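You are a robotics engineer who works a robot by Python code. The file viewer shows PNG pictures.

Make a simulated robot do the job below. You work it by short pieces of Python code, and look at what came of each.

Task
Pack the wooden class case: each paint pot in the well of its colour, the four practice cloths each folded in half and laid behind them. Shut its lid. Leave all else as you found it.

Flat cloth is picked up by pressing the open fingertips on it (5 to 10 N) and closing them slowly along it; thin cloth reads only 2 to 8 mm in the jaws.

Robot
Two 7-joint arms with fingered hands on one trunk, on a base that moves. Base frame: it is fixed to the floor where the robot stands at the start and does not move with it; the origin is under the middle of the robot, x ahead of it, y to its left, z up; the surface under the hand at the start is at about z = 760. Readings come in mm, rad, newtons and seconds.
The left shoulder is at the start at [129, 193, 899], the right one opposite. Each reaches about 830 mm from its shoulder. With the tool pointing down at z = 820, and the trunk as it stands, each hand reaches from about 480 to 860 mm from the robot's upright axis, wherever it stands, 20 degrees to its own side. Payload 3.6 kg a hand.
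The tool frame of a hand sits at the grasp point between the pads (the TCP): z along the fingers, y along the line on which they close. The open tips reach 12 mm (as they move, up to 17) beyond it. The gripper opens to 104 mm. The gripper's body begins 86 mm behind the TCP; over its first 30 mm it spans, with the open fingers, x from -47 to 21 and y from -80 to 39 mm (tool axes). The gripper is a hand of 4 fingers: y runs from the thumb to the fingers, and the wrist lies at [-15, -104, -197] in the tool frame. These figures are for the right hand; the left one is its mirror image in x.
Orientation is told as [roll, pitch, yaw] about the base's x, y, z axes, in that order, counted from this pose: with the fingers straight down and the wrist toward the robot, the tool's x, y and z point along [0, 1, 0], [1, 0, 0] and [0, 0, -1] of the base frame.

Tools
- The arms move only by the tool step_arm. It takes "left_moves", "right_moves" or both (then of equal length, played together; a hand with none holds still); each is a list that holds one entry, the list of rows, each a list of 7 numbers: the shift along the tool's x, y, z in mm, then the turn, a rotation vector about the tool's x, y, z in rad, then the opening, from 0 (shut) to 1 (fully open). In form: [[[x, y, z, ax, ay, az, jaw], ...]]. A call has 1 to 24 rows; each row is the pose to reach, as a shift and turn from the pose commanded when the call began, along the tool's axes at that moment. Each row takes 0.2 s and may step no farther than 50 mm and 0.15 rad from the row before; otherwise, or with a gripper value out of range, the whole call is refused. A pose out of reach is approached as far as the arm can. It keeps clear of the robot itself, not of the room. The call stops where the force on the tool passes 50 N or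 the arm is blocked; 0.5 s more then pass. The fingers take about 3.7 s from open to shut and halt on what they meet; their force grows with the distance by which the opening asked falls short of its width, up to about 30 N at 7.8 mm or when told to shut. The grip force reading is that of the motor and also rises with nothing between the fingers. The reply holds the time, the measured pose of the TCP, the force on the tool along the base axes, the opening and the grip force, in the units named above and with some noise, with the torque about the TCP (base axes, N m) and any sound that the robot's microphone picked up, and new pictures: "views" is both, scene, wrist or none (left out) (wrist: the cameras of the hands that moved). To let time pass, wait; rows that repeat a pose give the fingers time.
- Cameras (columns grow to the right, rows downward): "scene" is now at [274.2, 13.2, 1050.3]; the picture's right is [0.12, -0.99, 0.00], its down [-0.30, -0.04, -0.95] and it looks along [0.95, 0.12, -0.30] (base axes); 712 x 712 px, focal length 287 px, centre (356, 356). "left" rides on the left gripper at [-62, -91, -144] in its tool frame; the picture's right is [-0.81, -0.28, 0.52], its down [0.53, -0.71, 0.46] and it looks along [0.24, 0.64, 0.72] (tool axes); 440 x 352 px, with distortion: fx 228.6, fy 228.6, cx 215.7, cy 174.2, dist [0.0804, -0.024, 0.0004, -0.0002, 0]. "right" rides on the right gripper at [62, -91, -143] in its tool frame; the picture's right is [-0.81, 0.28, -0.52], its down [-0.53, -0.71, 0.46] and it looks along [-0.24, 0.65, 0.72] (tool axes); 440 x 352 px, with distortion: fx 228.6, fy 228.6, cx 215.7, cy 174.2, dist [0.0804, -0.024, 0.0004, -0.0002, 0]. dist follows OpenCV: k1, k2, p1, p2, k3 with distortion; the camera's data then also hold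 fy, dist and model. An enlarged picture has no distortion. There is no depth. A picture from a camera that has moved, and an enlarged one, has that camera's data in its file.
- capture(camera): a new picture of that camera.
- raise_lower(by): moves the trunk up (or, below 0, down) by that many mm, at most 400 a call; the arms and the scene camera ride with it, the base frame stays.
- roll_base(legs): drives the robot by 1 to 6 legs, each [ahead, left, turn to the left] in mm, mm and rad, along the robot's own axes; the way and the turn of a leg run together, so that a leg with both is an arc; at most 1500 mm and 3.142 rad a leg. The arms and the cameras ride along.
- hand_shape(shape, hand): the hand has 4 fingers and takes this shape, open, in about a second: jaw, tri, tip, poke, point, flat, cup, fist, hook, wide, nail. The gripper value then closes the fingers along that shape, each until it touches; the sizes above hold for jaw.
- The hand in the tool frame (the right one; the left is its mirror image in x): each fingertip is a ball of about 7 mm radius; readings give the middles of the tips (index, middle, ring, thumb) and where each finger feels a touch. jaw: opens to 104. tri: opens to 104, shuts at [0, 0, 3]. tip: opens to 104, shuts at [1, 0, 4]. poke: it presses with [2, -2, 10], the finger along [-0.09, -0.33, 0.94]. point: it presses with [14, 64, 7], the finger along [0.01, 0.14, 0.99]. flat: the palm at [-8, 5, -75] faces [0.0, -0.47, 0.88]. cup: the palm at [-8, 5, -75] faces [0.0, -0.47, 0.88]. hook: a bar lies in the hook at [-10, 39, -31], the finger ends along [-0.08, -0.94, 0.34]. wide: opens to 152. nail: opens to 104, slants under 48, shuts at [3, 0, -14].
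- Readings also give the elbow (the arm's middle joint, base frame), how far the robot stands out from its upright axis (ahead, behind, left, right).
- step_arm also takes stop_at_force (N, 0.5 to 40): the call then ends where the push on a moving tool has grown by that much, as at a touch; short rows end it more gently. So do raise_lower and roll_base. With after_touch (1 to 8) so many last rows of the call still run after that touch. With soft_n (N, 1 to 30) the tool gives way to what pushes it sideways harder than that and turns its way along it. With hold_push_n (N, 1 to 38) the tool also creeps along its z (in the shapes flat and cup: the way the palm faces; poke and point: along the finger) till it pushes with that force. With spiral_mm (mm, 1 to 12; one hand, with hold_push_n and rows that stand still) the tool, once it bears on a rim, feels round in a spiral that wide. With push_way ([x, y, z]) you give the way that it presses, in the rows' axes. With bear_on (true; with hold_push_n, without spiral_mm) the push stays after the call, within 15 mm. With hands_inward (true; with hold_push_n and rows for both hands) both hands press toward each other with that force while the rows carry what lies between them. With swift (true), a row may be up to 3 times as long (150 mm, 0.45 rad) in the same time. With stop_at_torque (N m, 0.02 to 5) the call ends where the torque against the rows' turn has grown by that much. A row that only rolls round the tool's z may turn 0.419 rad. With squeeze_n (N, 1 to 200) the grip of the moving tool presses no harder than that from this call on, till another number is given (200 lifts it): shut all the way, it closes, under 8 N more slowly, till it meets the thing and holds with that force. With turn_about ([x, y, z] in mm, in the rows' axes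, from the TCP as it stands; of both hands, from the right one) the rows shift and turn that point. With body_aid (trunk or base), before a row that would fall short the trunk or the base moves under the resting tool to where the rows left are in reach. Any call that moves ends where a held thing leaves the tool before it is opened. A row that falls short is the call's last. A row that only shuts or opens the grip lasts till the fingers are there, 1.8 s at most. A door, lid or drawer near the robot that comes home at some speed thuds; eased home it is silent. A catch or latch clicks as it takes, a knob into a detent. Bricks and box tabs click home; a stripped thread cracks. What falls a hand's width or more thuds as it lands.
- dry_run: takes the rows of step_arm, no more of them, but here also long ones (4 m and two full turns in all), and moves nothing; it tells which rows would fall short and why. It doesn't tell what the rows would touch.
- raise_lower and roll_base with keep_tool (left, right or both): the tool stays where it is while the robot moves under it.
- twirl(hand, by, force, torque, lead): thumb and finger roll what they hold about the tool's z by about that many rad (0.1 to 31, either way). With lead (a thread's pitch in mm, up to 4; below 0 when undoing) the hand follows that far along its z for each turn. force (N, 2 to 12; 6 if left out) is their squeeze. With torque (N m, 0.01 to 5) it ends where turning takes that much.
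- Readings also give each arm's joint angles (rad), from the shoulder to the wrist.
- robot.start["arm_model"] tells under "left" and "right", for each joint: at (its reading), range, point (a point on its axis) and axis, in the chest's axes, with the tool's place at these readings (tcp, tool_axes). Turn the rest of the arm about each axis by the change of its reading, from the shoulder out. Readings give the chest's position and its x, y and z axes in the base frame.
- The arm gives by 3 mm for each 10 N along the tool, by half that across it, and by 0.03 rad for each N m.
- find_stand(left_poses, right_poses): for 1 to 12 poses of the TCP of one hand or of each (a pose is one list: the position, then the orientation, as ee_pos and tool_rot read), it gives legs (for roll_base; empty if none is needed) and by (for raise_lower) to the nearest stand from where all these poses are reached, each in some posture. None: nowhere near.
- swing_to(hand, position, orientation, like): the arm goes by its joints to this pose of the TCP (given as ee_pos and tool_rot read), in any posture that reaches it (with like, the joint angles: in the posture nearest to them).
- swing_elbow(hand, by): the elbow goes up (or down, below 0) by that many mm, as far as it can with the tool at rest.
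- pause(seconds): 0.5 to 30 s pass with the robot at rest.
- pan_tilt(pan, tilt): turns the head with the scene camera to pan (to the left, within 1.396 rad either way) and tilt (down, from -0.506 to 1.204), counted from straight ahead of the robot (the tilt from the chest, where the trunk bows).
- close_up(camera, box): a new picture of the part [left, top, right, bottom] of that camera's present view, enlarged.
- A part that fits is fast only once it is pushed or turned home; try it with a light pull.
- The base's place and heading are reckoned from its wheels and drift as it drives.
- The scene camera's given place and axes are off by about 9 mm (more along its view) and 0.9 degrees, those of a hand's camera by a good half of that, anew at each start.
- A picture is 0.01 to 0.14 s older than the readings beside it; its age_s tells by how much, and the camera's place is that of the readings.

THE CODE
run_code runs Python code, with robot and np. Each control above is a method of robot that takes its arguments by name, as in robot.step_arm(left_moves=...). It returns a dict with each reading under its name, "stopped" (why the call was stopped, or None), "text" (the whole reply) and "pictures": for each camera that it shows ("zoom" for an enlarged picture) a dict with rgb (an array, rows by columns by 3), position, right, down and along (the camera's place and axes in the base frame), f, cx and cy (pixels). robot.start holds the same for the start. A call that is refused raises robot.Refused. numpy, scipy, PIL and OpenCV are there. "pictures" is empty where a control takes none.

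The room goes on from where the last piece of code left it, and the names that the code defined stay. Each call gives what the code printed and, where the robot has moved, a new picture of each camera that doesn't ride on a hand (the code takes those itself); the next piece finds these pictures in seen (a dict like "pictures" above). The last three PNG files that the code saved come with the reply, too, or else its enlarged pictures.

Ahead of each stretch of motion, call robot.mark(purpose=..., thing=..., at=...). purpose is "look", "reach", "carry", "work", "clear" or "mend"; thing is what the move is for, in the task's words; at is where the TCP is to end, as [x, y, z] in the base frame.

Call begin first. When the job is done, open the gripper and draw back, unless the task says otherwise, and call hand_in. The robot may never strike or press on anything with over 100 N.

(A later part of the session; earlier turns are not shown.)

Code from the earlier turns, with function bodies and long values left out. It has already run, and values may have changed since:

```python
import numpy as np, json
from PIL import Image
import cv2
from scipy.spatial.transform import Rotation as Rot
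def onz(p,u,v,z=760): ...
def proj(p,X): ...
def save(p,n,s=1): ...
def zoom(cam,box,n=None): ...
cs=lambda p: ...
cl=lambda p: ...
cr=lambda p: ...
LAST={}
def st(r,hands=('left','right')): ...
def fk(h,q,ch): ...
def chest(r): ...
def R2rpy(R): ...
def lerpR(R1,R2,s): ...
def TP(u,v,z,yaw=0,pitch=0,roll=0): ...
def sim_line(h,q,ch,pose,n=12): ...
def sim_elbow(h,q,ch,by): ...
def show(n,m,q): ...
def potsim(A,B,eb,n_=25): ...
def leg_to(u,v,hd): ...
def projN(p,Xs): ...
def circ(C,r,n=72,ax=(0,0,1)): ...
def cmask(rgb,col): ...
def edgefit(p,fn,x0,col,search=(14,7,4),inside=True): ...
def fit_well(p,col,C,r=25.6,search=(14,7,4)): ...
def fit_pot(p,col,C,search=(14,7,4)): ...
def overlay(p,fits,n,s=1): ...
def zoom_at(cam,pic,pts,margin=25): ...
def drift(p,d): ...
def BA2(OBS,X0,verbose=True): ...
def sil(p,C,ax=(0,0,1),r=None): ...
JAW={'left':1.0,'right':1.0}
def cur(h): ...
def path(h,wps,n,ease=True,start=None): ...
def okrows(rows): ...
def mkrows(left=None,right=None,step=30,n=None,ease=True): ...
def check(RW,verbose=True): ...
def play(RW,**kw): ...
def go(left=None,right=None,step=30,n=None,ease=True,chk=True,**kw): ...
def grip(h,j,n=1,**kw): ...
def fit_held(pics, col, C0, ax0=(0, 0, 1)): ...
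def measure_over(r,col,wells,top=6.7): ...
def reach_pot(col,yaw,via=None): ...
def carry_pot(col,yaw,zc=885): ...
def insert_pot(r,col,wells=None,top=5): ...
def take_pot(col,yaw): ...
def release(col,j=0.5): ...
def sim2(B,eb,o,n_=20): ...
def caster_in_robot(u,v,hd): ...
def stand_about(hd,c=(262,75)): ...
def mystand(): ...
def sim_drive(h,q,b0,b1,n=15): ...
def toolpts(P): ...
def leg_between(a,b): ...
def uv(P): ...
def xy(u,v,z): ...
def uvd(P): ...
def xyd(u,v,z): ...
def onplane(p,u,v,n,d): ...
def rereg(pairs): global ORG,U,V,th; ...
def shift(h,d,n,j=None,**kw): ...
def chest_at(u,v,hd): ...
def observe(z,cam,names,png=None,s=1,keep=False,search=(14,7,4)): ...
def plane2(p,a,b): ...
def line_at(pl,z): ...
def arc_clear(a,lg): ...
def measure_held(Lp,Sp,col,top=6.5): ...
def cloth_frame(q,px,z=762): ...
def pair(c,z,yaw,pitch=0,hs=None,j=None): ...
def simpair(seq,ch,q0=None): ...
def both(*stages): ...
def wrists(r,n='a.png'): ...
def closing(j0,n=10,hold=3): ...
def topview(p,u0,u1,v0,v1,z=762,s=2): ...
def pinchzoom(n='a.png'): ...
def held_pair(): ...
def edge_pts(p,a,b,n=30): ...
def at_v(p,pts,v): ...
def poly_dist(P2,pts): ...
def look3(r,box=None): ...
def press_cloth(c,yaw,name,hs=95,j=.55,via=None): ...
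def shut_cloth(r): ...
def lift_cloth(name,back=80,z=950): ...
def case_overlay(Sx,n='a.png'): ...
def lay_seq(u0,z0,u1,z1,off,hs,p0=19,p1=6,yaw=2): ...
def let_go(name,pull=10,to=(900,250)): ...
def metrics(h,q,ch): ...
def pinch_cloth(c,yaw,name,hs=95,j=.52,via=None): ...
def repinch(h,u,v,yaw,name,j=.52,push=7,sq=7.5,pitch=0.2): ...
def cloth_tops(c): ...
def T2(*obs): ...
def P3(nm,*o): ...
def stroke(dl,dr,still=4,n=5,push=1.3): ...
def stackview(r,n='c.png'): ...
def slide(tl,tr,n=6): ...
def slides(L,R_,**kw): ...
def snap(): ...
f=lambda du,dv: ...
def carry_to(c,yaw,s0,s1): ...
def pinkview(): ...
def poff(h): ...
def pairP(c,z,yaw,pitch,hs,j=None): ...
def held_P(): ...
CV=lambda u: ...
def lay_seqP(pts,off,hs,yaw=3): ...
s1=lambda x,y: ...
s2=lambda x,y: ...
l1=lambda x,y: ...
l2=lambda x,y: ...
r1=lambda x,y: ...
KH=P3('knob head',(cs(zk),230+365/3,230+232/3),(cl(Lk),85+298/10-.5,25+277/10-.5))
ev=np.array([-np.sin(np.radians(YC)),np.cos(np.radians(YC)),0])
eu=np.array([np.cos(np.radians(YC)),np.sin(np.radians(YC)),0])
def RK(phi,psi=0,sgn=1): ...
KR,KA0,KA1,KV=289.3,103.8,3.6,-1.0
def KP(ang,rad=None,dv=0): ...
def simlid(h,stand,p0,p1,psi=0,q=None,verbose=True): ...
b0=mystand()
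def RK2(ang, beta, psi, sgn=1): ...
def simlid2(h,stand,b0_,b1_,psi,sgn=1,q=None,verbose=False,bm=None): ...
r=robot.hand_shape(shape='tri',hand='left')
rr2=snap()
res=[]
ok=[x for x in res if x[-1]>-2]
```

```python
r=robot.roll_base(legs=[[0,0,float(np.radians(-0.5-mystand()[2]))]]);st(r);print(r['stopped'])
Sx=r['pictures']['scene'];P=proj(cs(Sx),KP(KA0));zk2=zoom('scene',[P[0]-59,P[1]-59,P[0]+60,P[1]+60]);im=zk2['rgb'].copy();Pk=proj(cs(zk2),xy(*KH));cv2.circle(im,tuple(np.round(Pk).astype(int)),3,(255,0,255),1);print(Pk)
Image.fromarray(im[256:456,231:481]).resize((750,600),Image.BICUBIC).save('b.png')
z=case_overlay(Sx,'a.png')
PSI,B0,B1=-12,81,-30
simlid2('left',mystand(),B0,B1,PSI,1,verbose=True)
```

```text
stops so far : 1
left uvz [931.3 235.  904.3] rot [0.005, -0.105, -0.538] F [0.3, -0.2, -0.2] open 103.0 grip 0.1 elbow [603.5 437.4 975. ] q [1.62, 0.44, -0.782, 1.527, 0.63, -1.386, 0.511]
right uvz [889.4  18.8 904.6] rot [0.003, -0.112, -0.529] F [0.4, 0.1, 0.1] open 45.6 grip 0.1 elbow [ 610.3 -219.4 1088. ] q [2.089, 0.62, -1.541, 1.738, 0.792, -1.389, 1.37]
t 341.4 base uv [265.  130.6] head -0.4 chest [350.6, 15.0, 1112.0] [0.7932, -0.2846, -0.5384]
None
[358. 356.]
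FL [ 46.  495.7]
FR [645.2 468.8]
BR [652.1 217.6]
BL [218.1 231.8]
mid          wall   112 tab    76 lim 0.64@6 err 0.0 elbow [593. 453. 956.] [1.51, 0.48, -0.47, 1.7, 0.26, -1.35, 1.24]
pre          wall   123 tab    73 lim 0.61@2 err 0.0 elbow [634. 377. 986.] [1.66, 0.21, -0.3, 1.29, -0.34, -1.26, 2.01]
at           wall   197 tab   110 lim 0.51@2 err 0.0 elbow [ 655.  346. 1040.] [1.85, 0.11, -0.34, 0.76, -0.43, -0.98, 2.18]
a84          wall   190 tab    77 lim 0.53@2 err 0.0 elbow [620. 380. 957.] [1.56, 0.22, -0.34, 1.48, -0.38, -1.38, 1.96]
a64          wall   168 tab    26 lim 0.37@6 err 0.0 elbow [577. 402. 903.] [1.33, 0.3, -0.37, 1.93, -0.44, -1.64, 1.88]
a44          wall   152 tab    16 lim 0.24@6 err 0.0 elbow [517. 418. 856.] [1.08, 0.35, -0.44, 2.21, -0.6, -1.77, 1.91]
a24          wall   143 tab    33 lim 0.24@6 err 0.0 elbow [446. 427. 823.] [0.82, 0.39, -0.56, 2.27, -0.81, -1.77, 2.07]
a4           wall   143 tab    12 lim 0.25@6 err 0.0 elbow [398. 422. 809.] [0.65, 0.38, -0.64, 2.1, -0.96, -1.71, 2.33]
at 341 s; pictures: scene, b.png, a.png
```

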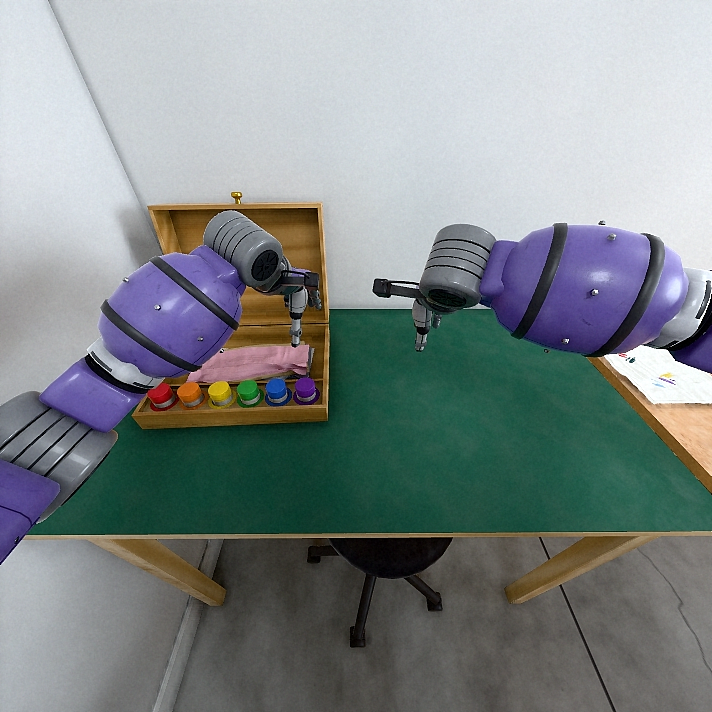

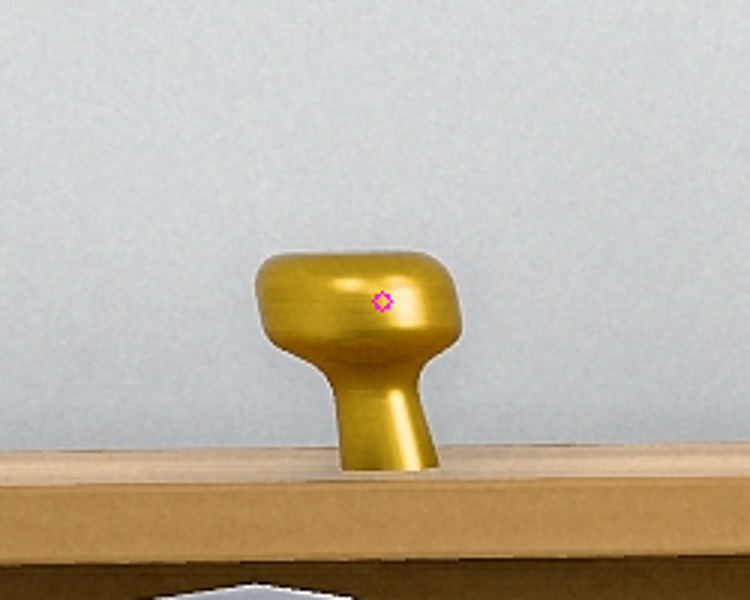

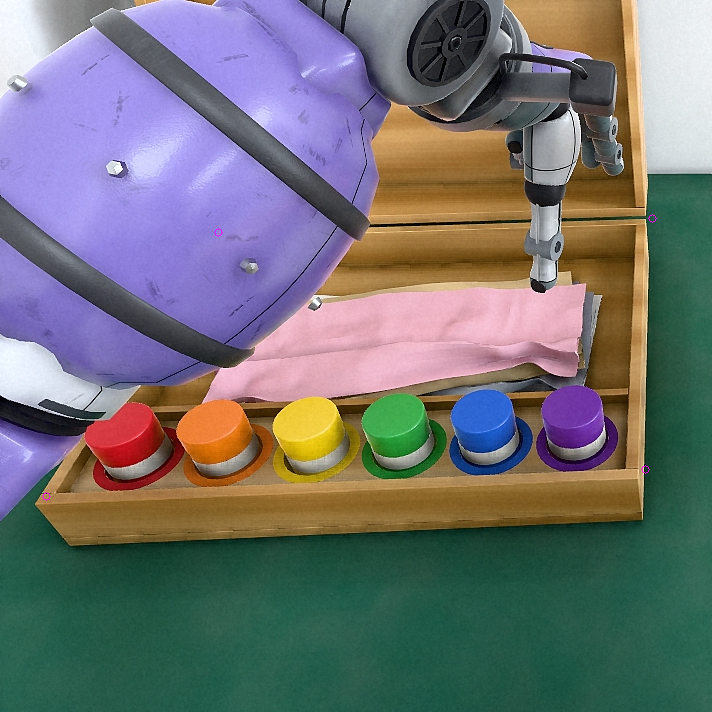

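```python
R0_=RK2(KA0,B0,PSI,1);pre=KP(KA0,dv=3)-R0_[:,2]*55;p,R=cur('left')
r=go(left=[((p+pre)/2+xyd(-25,0,15),lerpR(R,R0_,.5),.7),(pre,R0_,.52)],step=28,views='both')
print(r['left_fingertips'])
Lp=r['pictures']['left'];Sx=r['pictures']['scene']
zl=zoom_at('left',Lp,[KP(KA0)+d for d in np.array([[0,0,45],[0,0,-45],[0,45,0],[0,-45,0]])],10)
P=proj(cs(Sx),KP(KA0));zk3=zoom('scene',[P[0]-59,P[1]-59,P[0]+60,P[1]+60],'b.png')
Image.fromarray(np.hstack([cv2.resize(a['rgb'],None,fx=1.5,fy=1.5,interpolation=cv2.INTER_CUBIC) for a in(Lp,zl)])).save('a.png')
```

```text
left[23]     wall   109 tab    72 lim 0.58@2 err 0.0 elbow [633. 370. 999.] [1.71, 0.18, -0.31, 1.14, -0.37, -1.18, 2.04]
dry: ['every row is in reach']
left joints allow a turn about the tool's z of : [2.793, -1.222]
stops so far : 1
left uvz [1077.9  394.9 1097.7] rot [-1.239, 0.035, 1.089] F [-0.2, -0.3, 0.3] open 54.6 grip 0.1 elbow [ 633.3  374.8 1001. ] q [1.719, 0.197, -0.344, 1.147, -0.344, -1.196, 2.068]
t 346.6 base uv [265.  130.6] head -0.4 chest [350.5, 15.0, 1112.1] [0.7932, -0.2848, -0.5383]
[[-8.1, 34.6, 3.8], [9.9, 35.3, 3.8], [25.1, -7.1, -54.5], [-0.5, -36.4, 3.2]]
Traceback (most recent call last):
  File "code148", line 7, in <module>
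    Image.fromarray(np.hstack([cv2.resize(a['rgb'],None,fx=1.5,fy=1.5,interpolation=cv2.INTER_CUBIC) for a in(Lp,zl)])).save('a.png')
                    ~~~~~~~~~^^^^^^^^^^^^^^^^^^^^^^^^^^^^^^^^^^^^^^^^^^^^^^^^^^^^^^^^^^^^^^^^^^^^^^^^^^^^^^^^^^^^^^^^^
ValueError: all the input array dimensions except for the concatenation axis must match exactly, but along dimension 0, the array at index 0 has size 528 and the array at index 1 has size 526
at 347 s; pictures: scene, b.png
```

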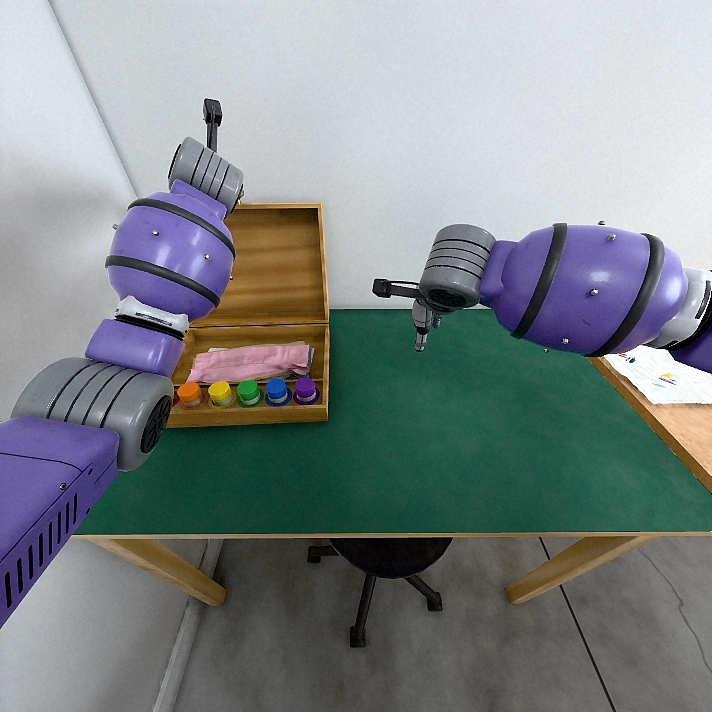

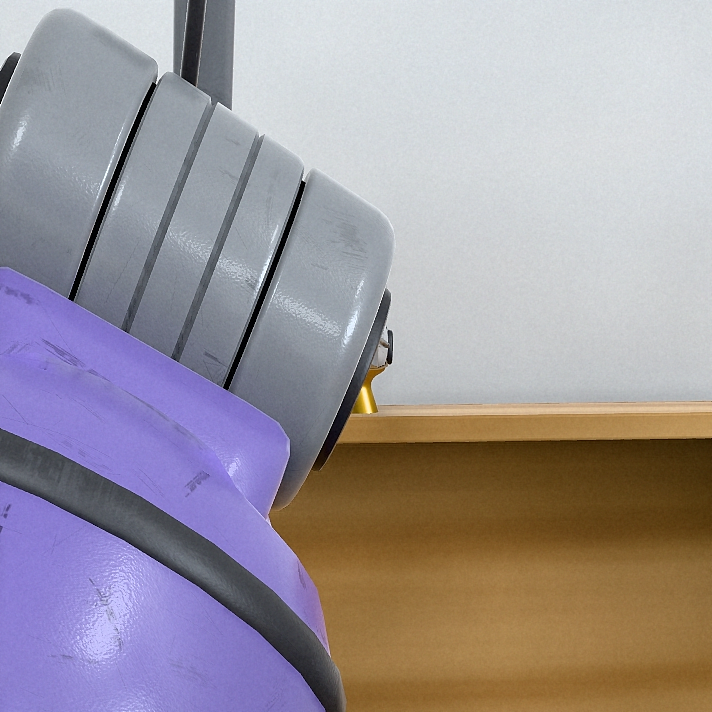

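```python
im=cv2.resize(zl['rgb'],None,fx=2,fy=2,interpolation=cv2.INTER_CUBIC);Pk=proj(cl(zl),KP(KA0,dv=3));print(Pk);cv2.circle(im,tuple(np.round(Pk*2+.5).astype(int)),4,(255,0,255),1)
Image.fromarray(im).save('a.png');Image.fromarray(cv2.resize(Lp['rgb'],None,fx=2,fy=2,interpolation=cv2.INTER_CUBIC)).save('b.png')
```

```text
[206.3 160.1]
at 347 s; pictures: a.png, b.png
```

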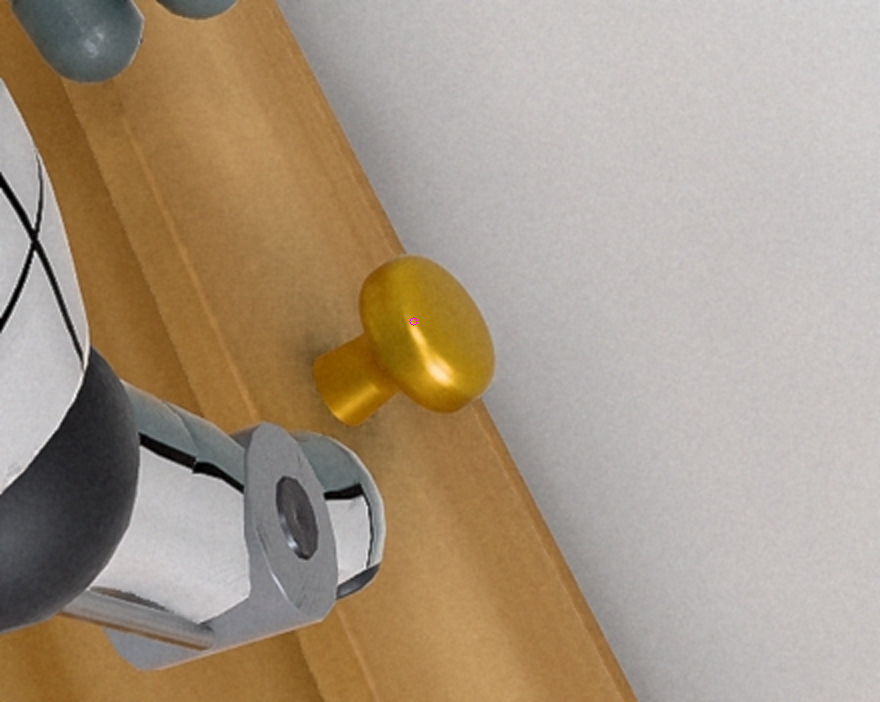

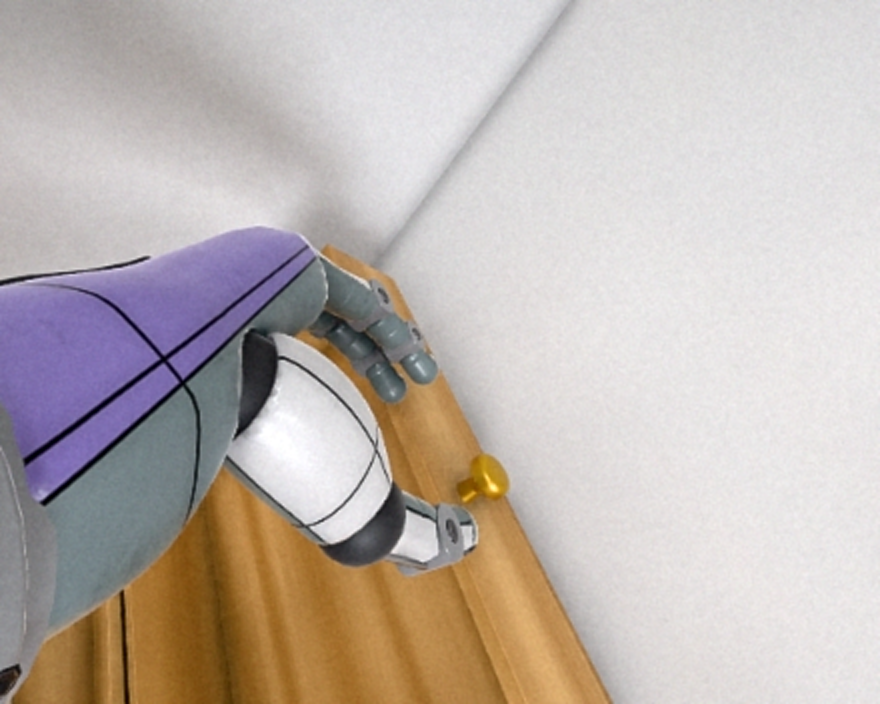

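```python
K2=P3('knob',(cs(zk2),231+359/3-.3,256+303/3-.3),(cl(zl),427/2-.25,334/2-.25))
print('dia from left',163/2/zl['f']*((xy(*K2)-cl(zl)['position'])@cl(zl)['along']),'from scene',200/3/zk2['f']*((xy(*K2)-cs(zk2)['position'])@cs(zk2)['along']))
KB=P3('base',(cs(zk2),231+390/3,256+467/3),(cl(zl),342/2,388/2));print(np.linalg.norm(K2-KB),K2-KB)
Rp=robot.capture(camera='right')['pictures']['right'];Sx=robot.capture(camera='scene')['pictures']['scene']
zh=zoom_at('right',Rp,[xy(1071,205,800)],35);zs=zoom_at('scene',Sx,[xy(1071,205,800),xy(807,190,799)],10)
a_=cv2.resize(zh['rgb'],None,fx=2,fy=2,interpolation=cv2.INTER_CUBIC);print(a_.shape,zs['rgb'].shape)
Image.fromarray(a_).save('a.png');save(zs,'b.png');save(Rp,'c.png')
```

```text
knob [1132.   386.3 1079.4] [0.7, 0.7]
dia from left 22.69887746066115 from scene 23.16179304865349
base [1131.4  387.  1062.2] [0.7, 0.7]
17.218314867998505 [ 0.6 -0.7 17.2]
(702, 880, 3) (712, 712, 3)
at 347 s; pictures: a.png, b.png, c.png
```

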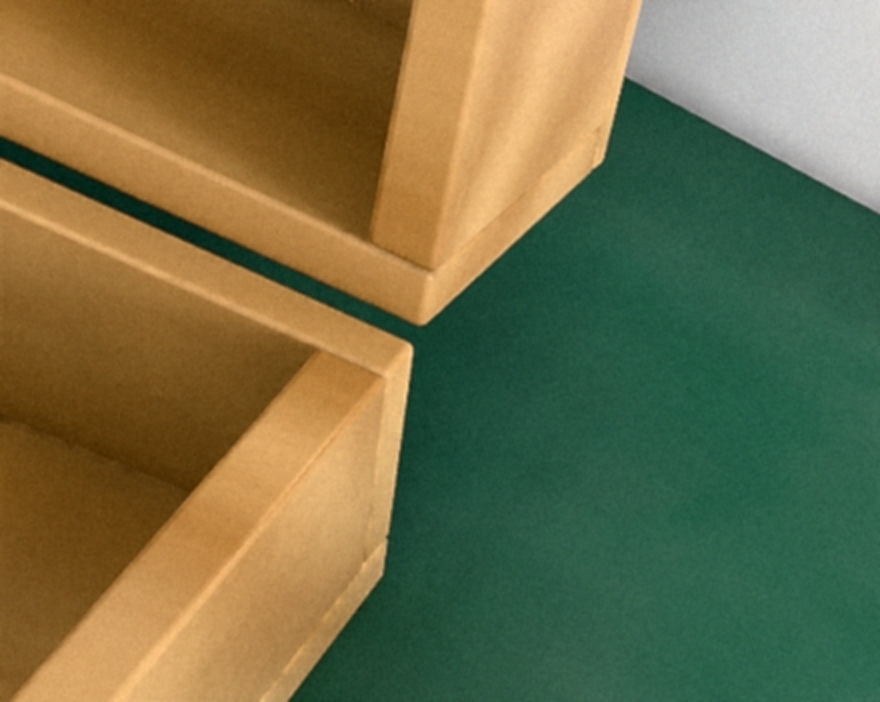

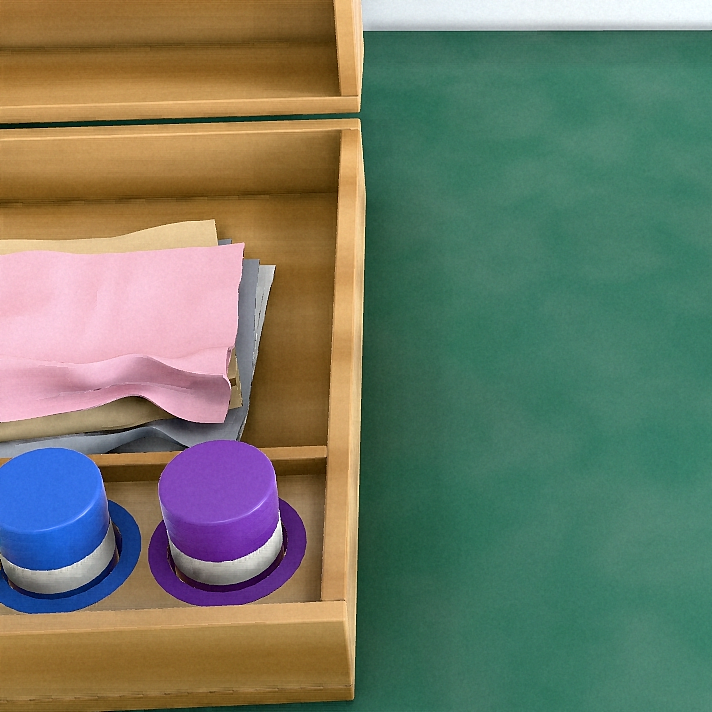

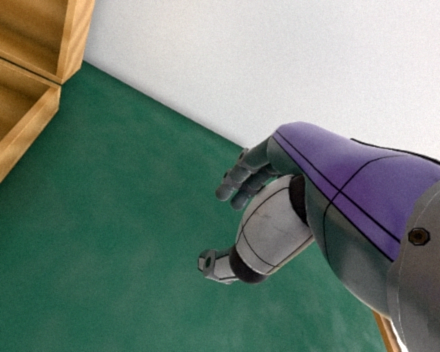

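```python
c1=P3('case BR',(cr(zh),413/2,344/2),(cs(zs),361,119));l1_=P3('lid BR',(cr(zh),423/2,324/2),(cs(zs),361,111))
cb=P3('case BR bottom',(cr(zh),384/2,574/2),(cs(zs),367,193));print('on table',uv(onz(cr(zh),384/2,574/2,760)))
fr=uv(onz(cs(zs),355,600,c1[2]));fb=uv(onz(cs(zs),354,698,760));print('FR top',fr,'FR bottom',fb)
fl=uv(onz(cs(z),36,502,c1[2]));print('FL',fl,'yaw side',np.degrees(np.arctan2(c1[1]-fr[1],c1[0]-fr[0])),'yaw front',np.degrees(np.arctan2(fr[0]-fl[0],fl[1]-fr[1])),np.linalg.norm(c1-fr),np.linalg.norm(fl-fr))
```

```text
case BR [1070.3  207.7  798.7] [0.8, 0.8]
lid BR [1071.6  207.5  801.6] [0.6, 0.6]
case BR bottom [1068.6  207.1  759.5] [0.2, 0.2]
on table [1068.3  207.1  760. ]
FR top [807.7 188.9 798.7] FR bottom [798.8 191.  760. ]
FL [780.2 541.5 798.7] yaw side 4.099392489017712 yaw front 4.457555094575177 263.2794867178971 353.6340318157217
at 347 s; pictures: none, as the robot has not moved
```

```python
YC=4.0;ev=np.array([-np.sin(np.radians(YC)),np.cos(np.radians(YC)),0]);eu=np.array([np.cos(np.radians(YC)),np.sin(np.radians(YC)),0])
H0=np.array([1072,207.6,800.])+ev*175.5;d=K2-H0;KR=float(np.hypot(d@eu,d[2]));KA0=float(np.degrees(np.arctan2(d[2],-(d@eu))));KV=float(d@ev);KA1=KA0-100.4;print(H0,KR,KA0,KA1,KV)
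PIV=np.array([1,0,2.5])
def KT(ang):
    s=(KA0-ang)/(KA0-KA1);R=RK2(ang,B0+(B1-B0)*s,PSI,1);return KP(ang)-R@PIV,R
g=KT(KA0)
r=go(left=[(g[0]-g[1][:,2]*22-g[1][:,0]*1.5,g[1],.47),(g[0],g[1],.42)],n=6,views='wrist')
r=play({'left':np.array([[0,0,0,0,0,0,0]]*3,float)},squeeze_n=10,views='wrist');print(r['left_fingertips'],[l for l in r['text'].split('\n') if 'touch' in l or 'sound' in l])
Lp=r['pictures']['left'];zl=zoom('left',[160,160,290,264]);Image.fromarray(cv2.resize(zl['rgb'],None,fx=2,fy=2,interpolation=cv2.INTER_CUBIC)).save('a.png')
```

```text
[1059.8  382.7  800. ] 288.64310118092703 104.50935401220086 4.109354012200853 -1.4652170277731809
left[6]      wall   198 tab   126 lim 0.50@2 err 0.0 elbow [ 650.  344. 1056.] [1.91, 0.1, -0.38, 0.65, -0.43, -0.94, 2.22]
dry: ['every row is in reach']
left joints allow a turn about the tool's z of : [1.222, -0.349]
stops so far : 1
left uvz [1130.   387.  1081.3] rot [-1.239, 0.035, 1.089] F [-0.1, 0.0, 0.2] open 44.4 grip 0.0 elbow [ 649.7  343.5 1055. ] q [1.902, 0.099, -0.372, 0.66, -0.436, -0.939, 2.21]
t 348.2 base uv [265.  130.6] head -0.4 chest [350.5, 14.8, 1112.1] [0.7932, -0.2847, -0.5383]
left_mean force : [0.13, 0.09, 0.52]
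left_touch : [[-6.2, 9.1, 4.0], [6.4, 6.0, 3.8], None, [1.4, -11.0, 3.6]]
right_mean force : [0.39, 0.03, -0.07]
left joints allow a turn about the tool's z of : [1.222, -0.349]
stops so far : 1
left uvz [1130.3  386.8 1081.3] rot [-1.239, 0.035, 1.089] F [0.4, -0.2, 0.6] open 12.0 grip 6.9 elbow [ 649.7  343.5 1055. ] q [1.904, 0.098, -0.372, 0.656, -0.436, -0.939, 2.211]
t 350.6 base uv [265.  130.6] head -0.4 chest [350.5, 14.8, 1112.1] [0.7932, -0.2847, -0.5383]
[[-8.5, 11.7, 4.1], [8.2, 11.5, 4.1], [25.2, -7.2, -62.8], [-0.6, -16.1, 3.0]] ['left_touch: [[-6.2, 9.1, 4.0], [6.4, 6.0, 3.8], -, [1.4, -11.0, 3.6]]']
at 351 s; pictures: scene, a.png
```

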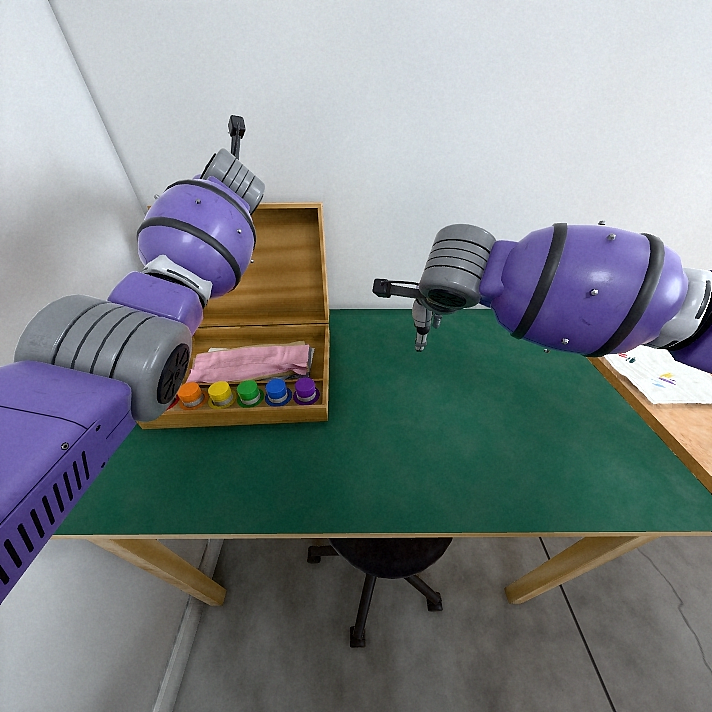

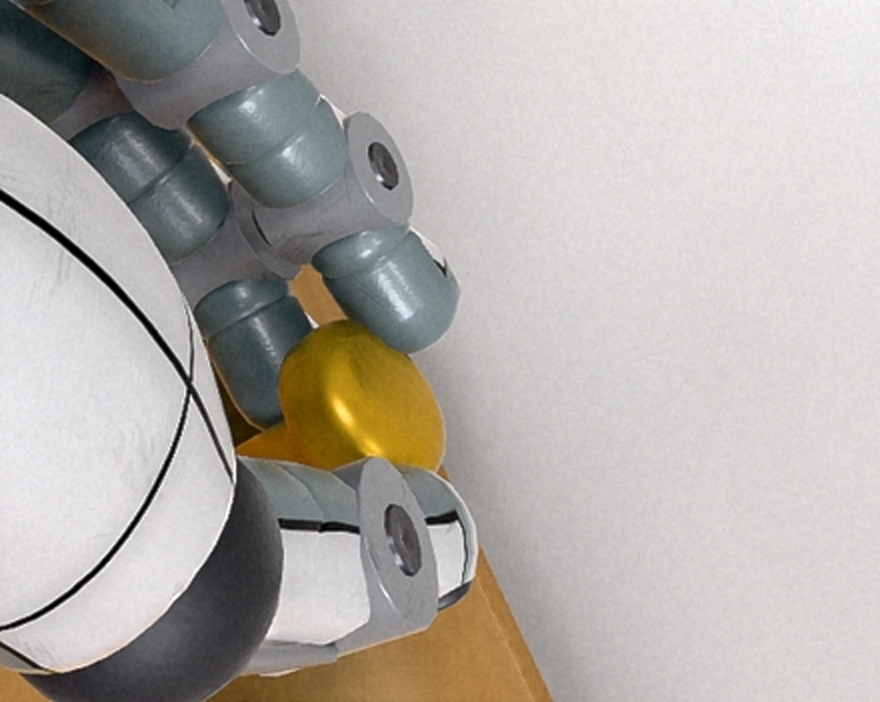

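```python
def arc_rows(angs,j=0):
    p,R=cur('left');rows=[]
    for a in angs:
        P_,R_=KT(a);rows.append([*((P_-p)@R),*Rot.from_matrix(R.T@R_).as_rotvec(),j])
    return np.array(rows)
full=arc_rows(np.linspace(KA0,KA1,21)[1:]);d=robot.dry_run(left_moves=[full.tolist()]);print(d['text'][:600])
robot.mark(purpose='work',thing='case lid (shut)',at=KT(KA1)[0].tolist())
t=np.arange(1,13)/12;t=.5*t+.5*(.5-.5*np.cos(np.pi*t));RW={'left':arc_rows(KA0+(62-KA0)*t)}
assert 'would fall short: row' not in d['text']
check(RW);r=play(RW,views='both');print(r['left_fingertips'],[l for l in r['text'].split('\n') if 'touch' in l or 'sound' in l or 'torque' in l])
zl=zoom('left',[160,160,290,264]);Image.fromarray(cv2.resize(zl['rgb'],None,fx=2,fy=2,interpolation=cv2.INTER_CUBIC)).save('a.png');save(robot.capture(camera='right')['pictures']['right'],'b.png')
```

```text
every row is in reach
left fingertips at the last pose, as now bent (base frame): [[859.0, 87.0, 832.0], [851.0, 92.0, 818.0], [781.0, 89.0, 833.0], [846.0, 64.0, 819.0]]
left[12]     wall   163 tab    29 lim 0.34@6 err 0.0 elbow [570. 407. 904.] [1.34, 0.31, -0.39, 1.94, -0.45, -1.66, 1.9]
dry: ['every row is in reach']
left_touch : [[-6.3, 8.7, 2.8], [7.6, 9.5, 2.8], None, [0.7, -9.1, 2.9]]
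left joints allow a turn about the tool's z of : [6.283, -1.745]
stops so far : 1
left uvz [ 922.   372.  1057.2] rot [-1.14, -0.106, 1.119] F [0.1, 2.4, 0.2] open 11.6 grip 10.2 elbow [571.7 416.5 910. ] q [1.358, 0.342, -0.428, 1.943, -0.41, -1.689, 1.936]
t 353.5 base uv [265.  130.6] head -0.4 chest [350.6, 15.0, 1112.1] [0.7931, -0.2849, -0.5383]
[[-8.5, 11.7, 4.1], [8.5, 12.5, 5.9], [25.8, -4.1, -66.3], [-1.7, -13.6, 1.7]] ['left_ft_torque: [-0.06, 0.05, -0.02]', 'left_touch: [[-6.3, 8.7, 2.8], [7.6, 9.5, 2.8], -, [0.7, -9.1, 2.9]]', 'right_ft_torque: [0.03, 0.06, -0.03]']
at 353 s; pictures: scene, a.png, b.png
```

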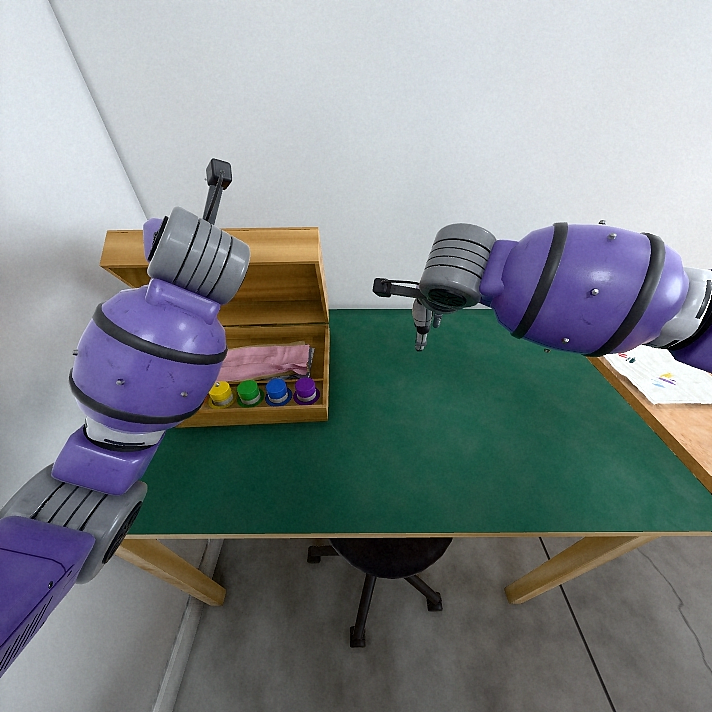

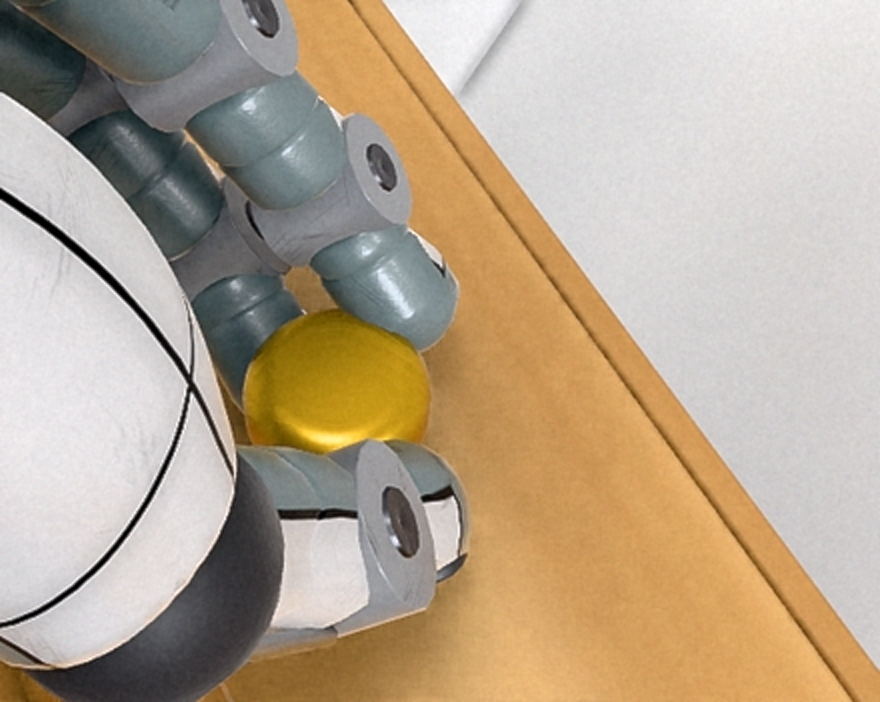

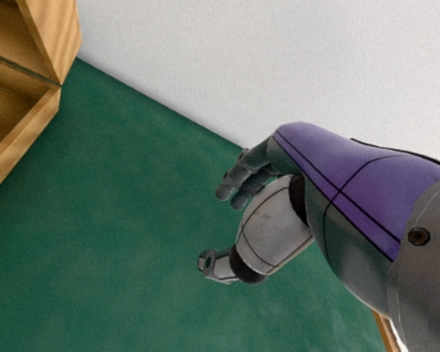

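```python
KV+=1.3
t=np.arange(1,19)/18;t=.25*t+.75*(.5-.5*np.cos(np.pi*t**.85));RW={'left':arc_rows(62+(KA1+1.6-62)*t)}
d=check(RW);assert 'would fall short: row' not in d['text']
r=play(RW,views='both');print(r['left_fingertips'],[l for l in r['text'].split('\n') if 'touch' in l or 'sound' in l or 'torque' in l])
zl=zoom('left',[140,140,330,292]);Image.fromarray(cv2.resize(zl['rgb'],None,fx=2,fy=2,interpolation=cv2.INTER_CUBIC)).save('a.png')
z=zoom_at('scene',r['pictures']['scene'],[xy(780,185,760),xy(780,540,760),xy(1060,540,845),xy(1060,190,845)],12);save(z,'b.png')
```

```text
left[18]     wall   127 tab    20 lim 0.17@6 err 0.1 elbow [412. 437. 818.] [0.74, 0.43, -0.71, 2.11, -0.89, -1.79, 2.34]
dry: ['every row is in reach']
left_touch : [[-10.0, 2.7, 7.6], [8.9, 12.7, 4.8], None, [0.3, -5.5, -0.8]]
left joints allow a turn about the tool's z of : [2.793, -1.745]
heard : thud
stops so far : 1
left uvz [773.9 362.1 835.1] rot [-1.059, -0.216, 1.299] F [5.3, 2.1, 7.5] open 9.2 grip 9.8 elbow [388.  398.9 800. ] q [0.642, 0.293, -0.56, 2.11, -1.009, -1.644, 2.227]
t 357.5 base uv [265.  130.5] head -0.4 chest [350.6, 14.9, 1111.8] [0.793, -0.2848, -0.5385]
[[-8.1, 4.0, 1.7], [8.7, 15.9, 6.4], [25.8, -4.1, -66.3], [-3.4, -9.3, 1.3]] ['left_ft_torque: [0.07, -0.02, -0.04]', 'left_touch: [[-10.0, 2.7, 7.6], [8.9, 12.7, 4.8], -, [0.3, -5.5, -0.8]]', 'right_ft_torque: [0.05, 0.05, -0.02]']
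at 357 s; pictures: scene, a.png, b.png
```

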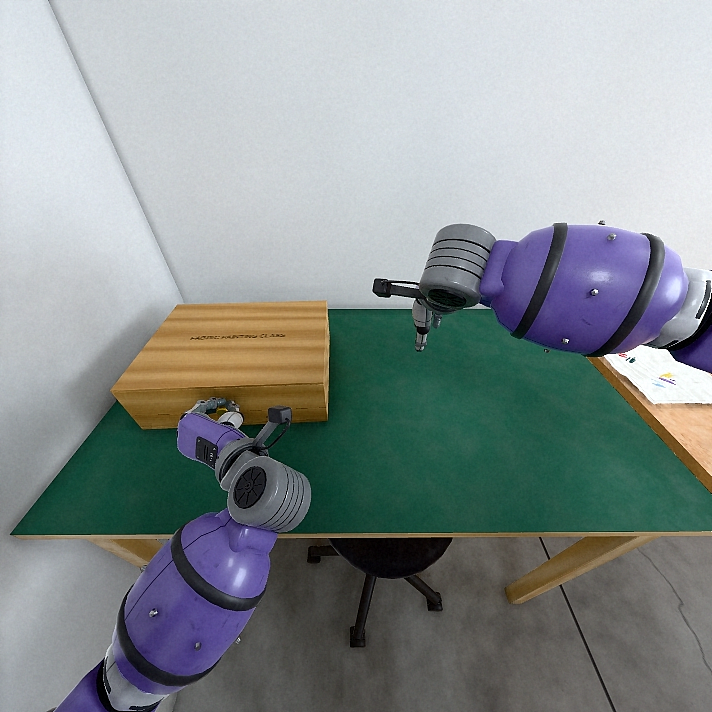

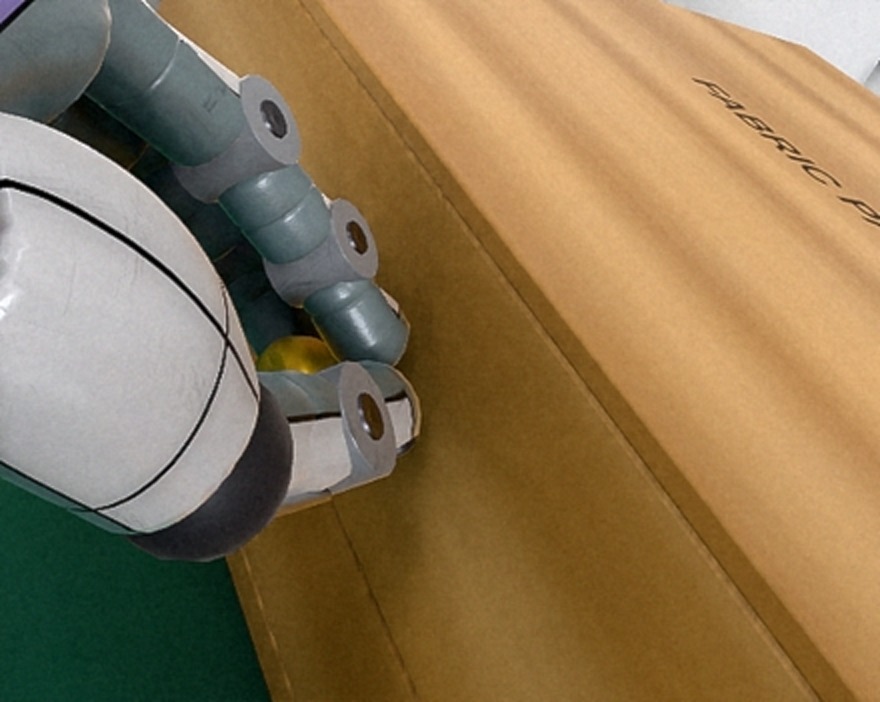

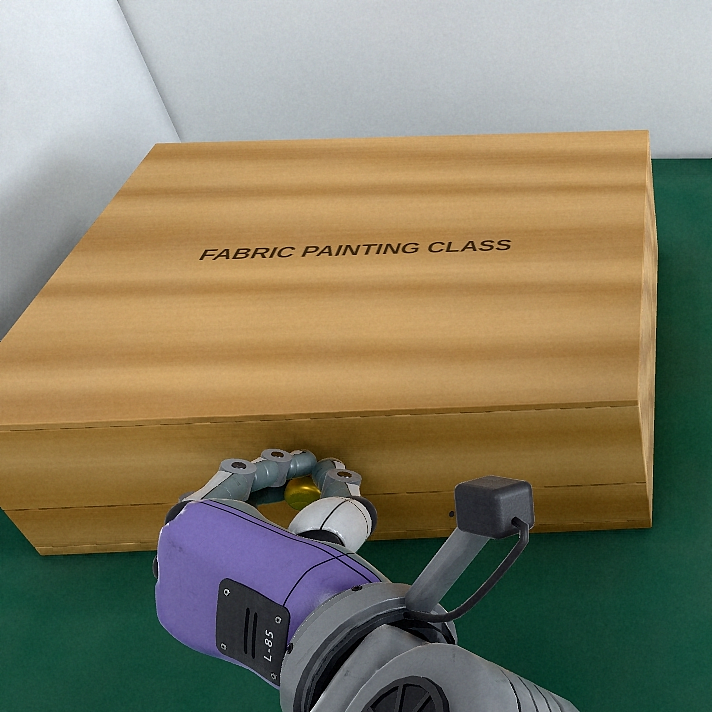

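```python
p,R=cur('left');pr,Rr=cur('right')
L1=(p-R[:,2]*45+[0,0,2],R);L2=(p+xyd(-75,0,85),R)
R1=(pr+xyd(-40,-10,12),Rr);R2=(pr+xyd(-110,-40,40),Rr)
Q=simpair([('a',{'left':L1,'right':R1}),('b',{'left':L2,'right':R2})],chest(LAST))
robot.mark(purpose='clear',thing='case lid',at=L2[0].tolist())
r=play({'left':np.array([[0,0,0,0,0,0,.45]]*2,float)},views='wrist');print(r['left_fingertips'],[l for l in r['text'].split('\n') if 'touch' in l or 'heard' in l])
zl=zoom('left',[140,140,330,292]);Image.fromarray(cv2.resize(zl['rgb'],None,fx=2,fy=2,interpolation=cv2.INTER_CUBIC)).save('a.png')
```

```text
left
a            wall   170 tab    22 lim 0.24@4 err 0.0 elbow [370. 400. 798.] [0.58, 0.3, -0.6, 2.27, -1.07, -1.73, 2.15]
b            wall   169 tab    59 lim 0.00@4 err 0.0 elbow [377. 398. 799.] [0.61, 0.29, -0.61, 2.51, -1.12, -1.86, 1.91]
right
a            wall   226 tab   209 lim 0.53@6 err 0.0 elbow [ 595. -243. 1094.] [2.11, 0.71, -1.53, 1.93, 0.81, -1.47, 1.43]
b            wall   188 tab   215 lim 0.29@4 err 0.0 elbow [ 558. -286. 1107.] [2.16, 0.89, -1.49, 2.23, 0.88, -1.59, 1.49]
left_mean force : [-1.46, 0.98, 0.14]
left_touch : [[-13.5, 37.7, 12.0], None, None, None]
right_mean force : [0.27, -0.11, 0.18]
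left joints allow a turn about the tool's z of : [2.793, -1.745]
stops so far : 1
left uvz [772.4 364.  836.5] rot [-1.065, -0.218, 1.306] F [-4.4, 3.3, 0.6] open 50.0 grip 0.0 elbow [387.7 399.8 800. ] q [0.641, 0.293, -0.559, 2.114, -1.014, -1.648, 2.229]
t 360.0 base uv [265.  130.6] head -0.4 chest [350.1, 15.2, 1111.8] [0.7933, -0.2847, -0.5382]
[[-8.4, 36.0, 3.4], [9.1, 30.0, 3.9], [25.7, -6.9, -55.6], [-0.9, -32.5, 3.2]] ['left_touch: [[-13.5, 37.7, 12.0], -, -, -]']
at 360 s; pictures: scene, a.png
```

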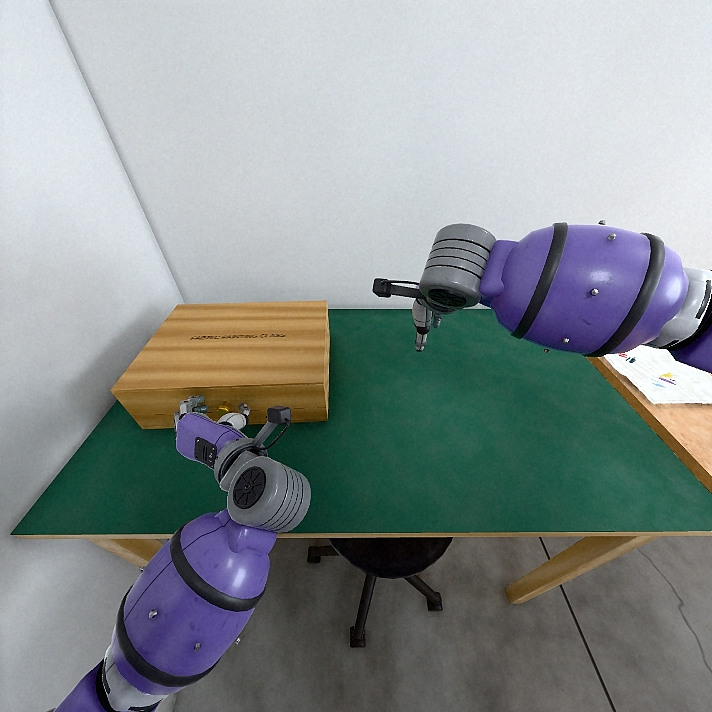

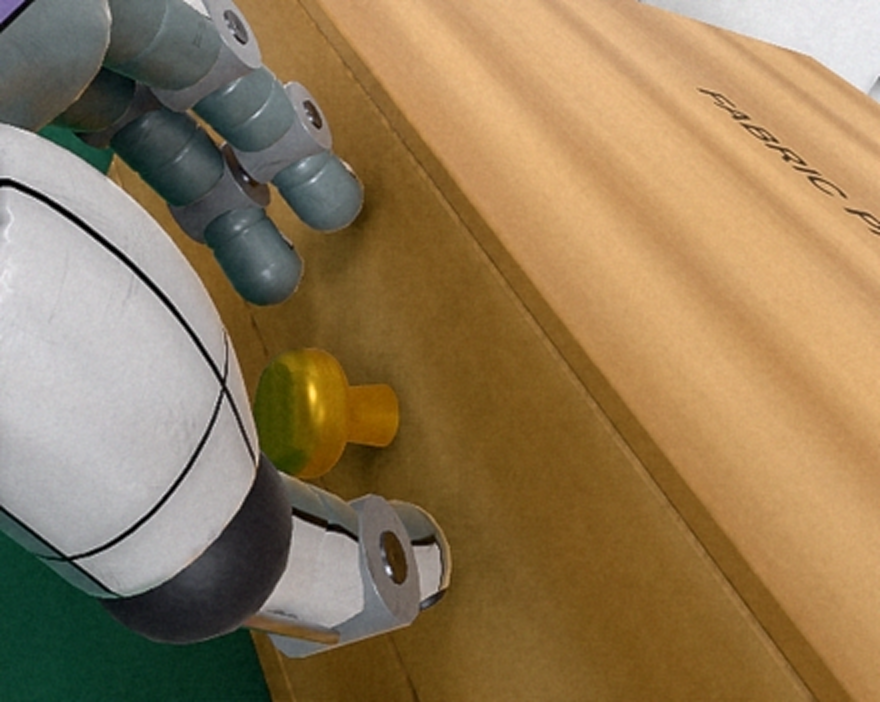

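```python
p,R=cur('left');pr,Rr=cur('right')
r=go(left=[(p+xyd(-16,0,6),R,.45),(p+xyd(-42,0,26),R,.7),(p+xyd(-62,0,52),R,1.0)],right=[(pr+xyd(-20,-5,5),Rr,.5),(pr+xyd(-55,-18,18),Rr,.75),(pr+xyd(-85,-35,32),Rr,1.0)],n=8,views='both')
print([l for l in r['text'].split('\n') if 'touch' in l or 'heard' in l])
Sx=r['pictures']['scene']
z=zoom_at('scene',Sx,[xy(780,185,760),xy(780,540,760),xy(1060,540,845),xy(1060,190,845)],14);save(z,'b.png');wrists(r,'a.png')
zc=zoom_at('scene',Sx,[xy(800,190,800)],5);save(zc,'c.png')
```

```text
left[8]      wall   163 tab    26 lim 0.10@4 err 0.0 elbow [363. 406. 799.] [0.56, 0.32, -0.6, 2.41, -1.1, -1.79, 2.05]
right[8]     wall   197 tab   209 lim 0.39@4 err 0.1 elbow [ 568. -275. 1103.] [2.14, 0.84, -1.5, 2.13, 0.86, -1.54, 1.46]
dry: ['every row is in reach']
left joints allow a turn about the tool's z of : [3.84, -1.222]
right joints allow a turn about the tool's z of : [1.745, -4.014]
stops so far : 1
left uvz [711.7 362.7 884.2] rot [-1.054, -0.209, 1.297] F [0.0, 0.1, 0.1] open 97.0 grip 0.1 elbow [347.8 383.5 793. ] q [0.508, 0.239, -0.534, 2.409, -1.115, -1.696, 2.007]
right uvz [804.4 -16.6 936.6] rot [0.002, -0.112, -0.531] F [0.3, 0.0, 0.2] open 98.8 grip 0.2 elbow [ 567.8 -275.9 1103. ] q [2.14, 0.845, -1.501, 2.129, 0.855, -1.543, 1.459]
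t 362.1 base uv [265.  130.6] head -0.4 chest [350.7, 14.8, 1111.5] [0.7928, -0.2846, -0.5389]
[]
at 364 s; pictures: scene, b.png, a.png, c.png
```

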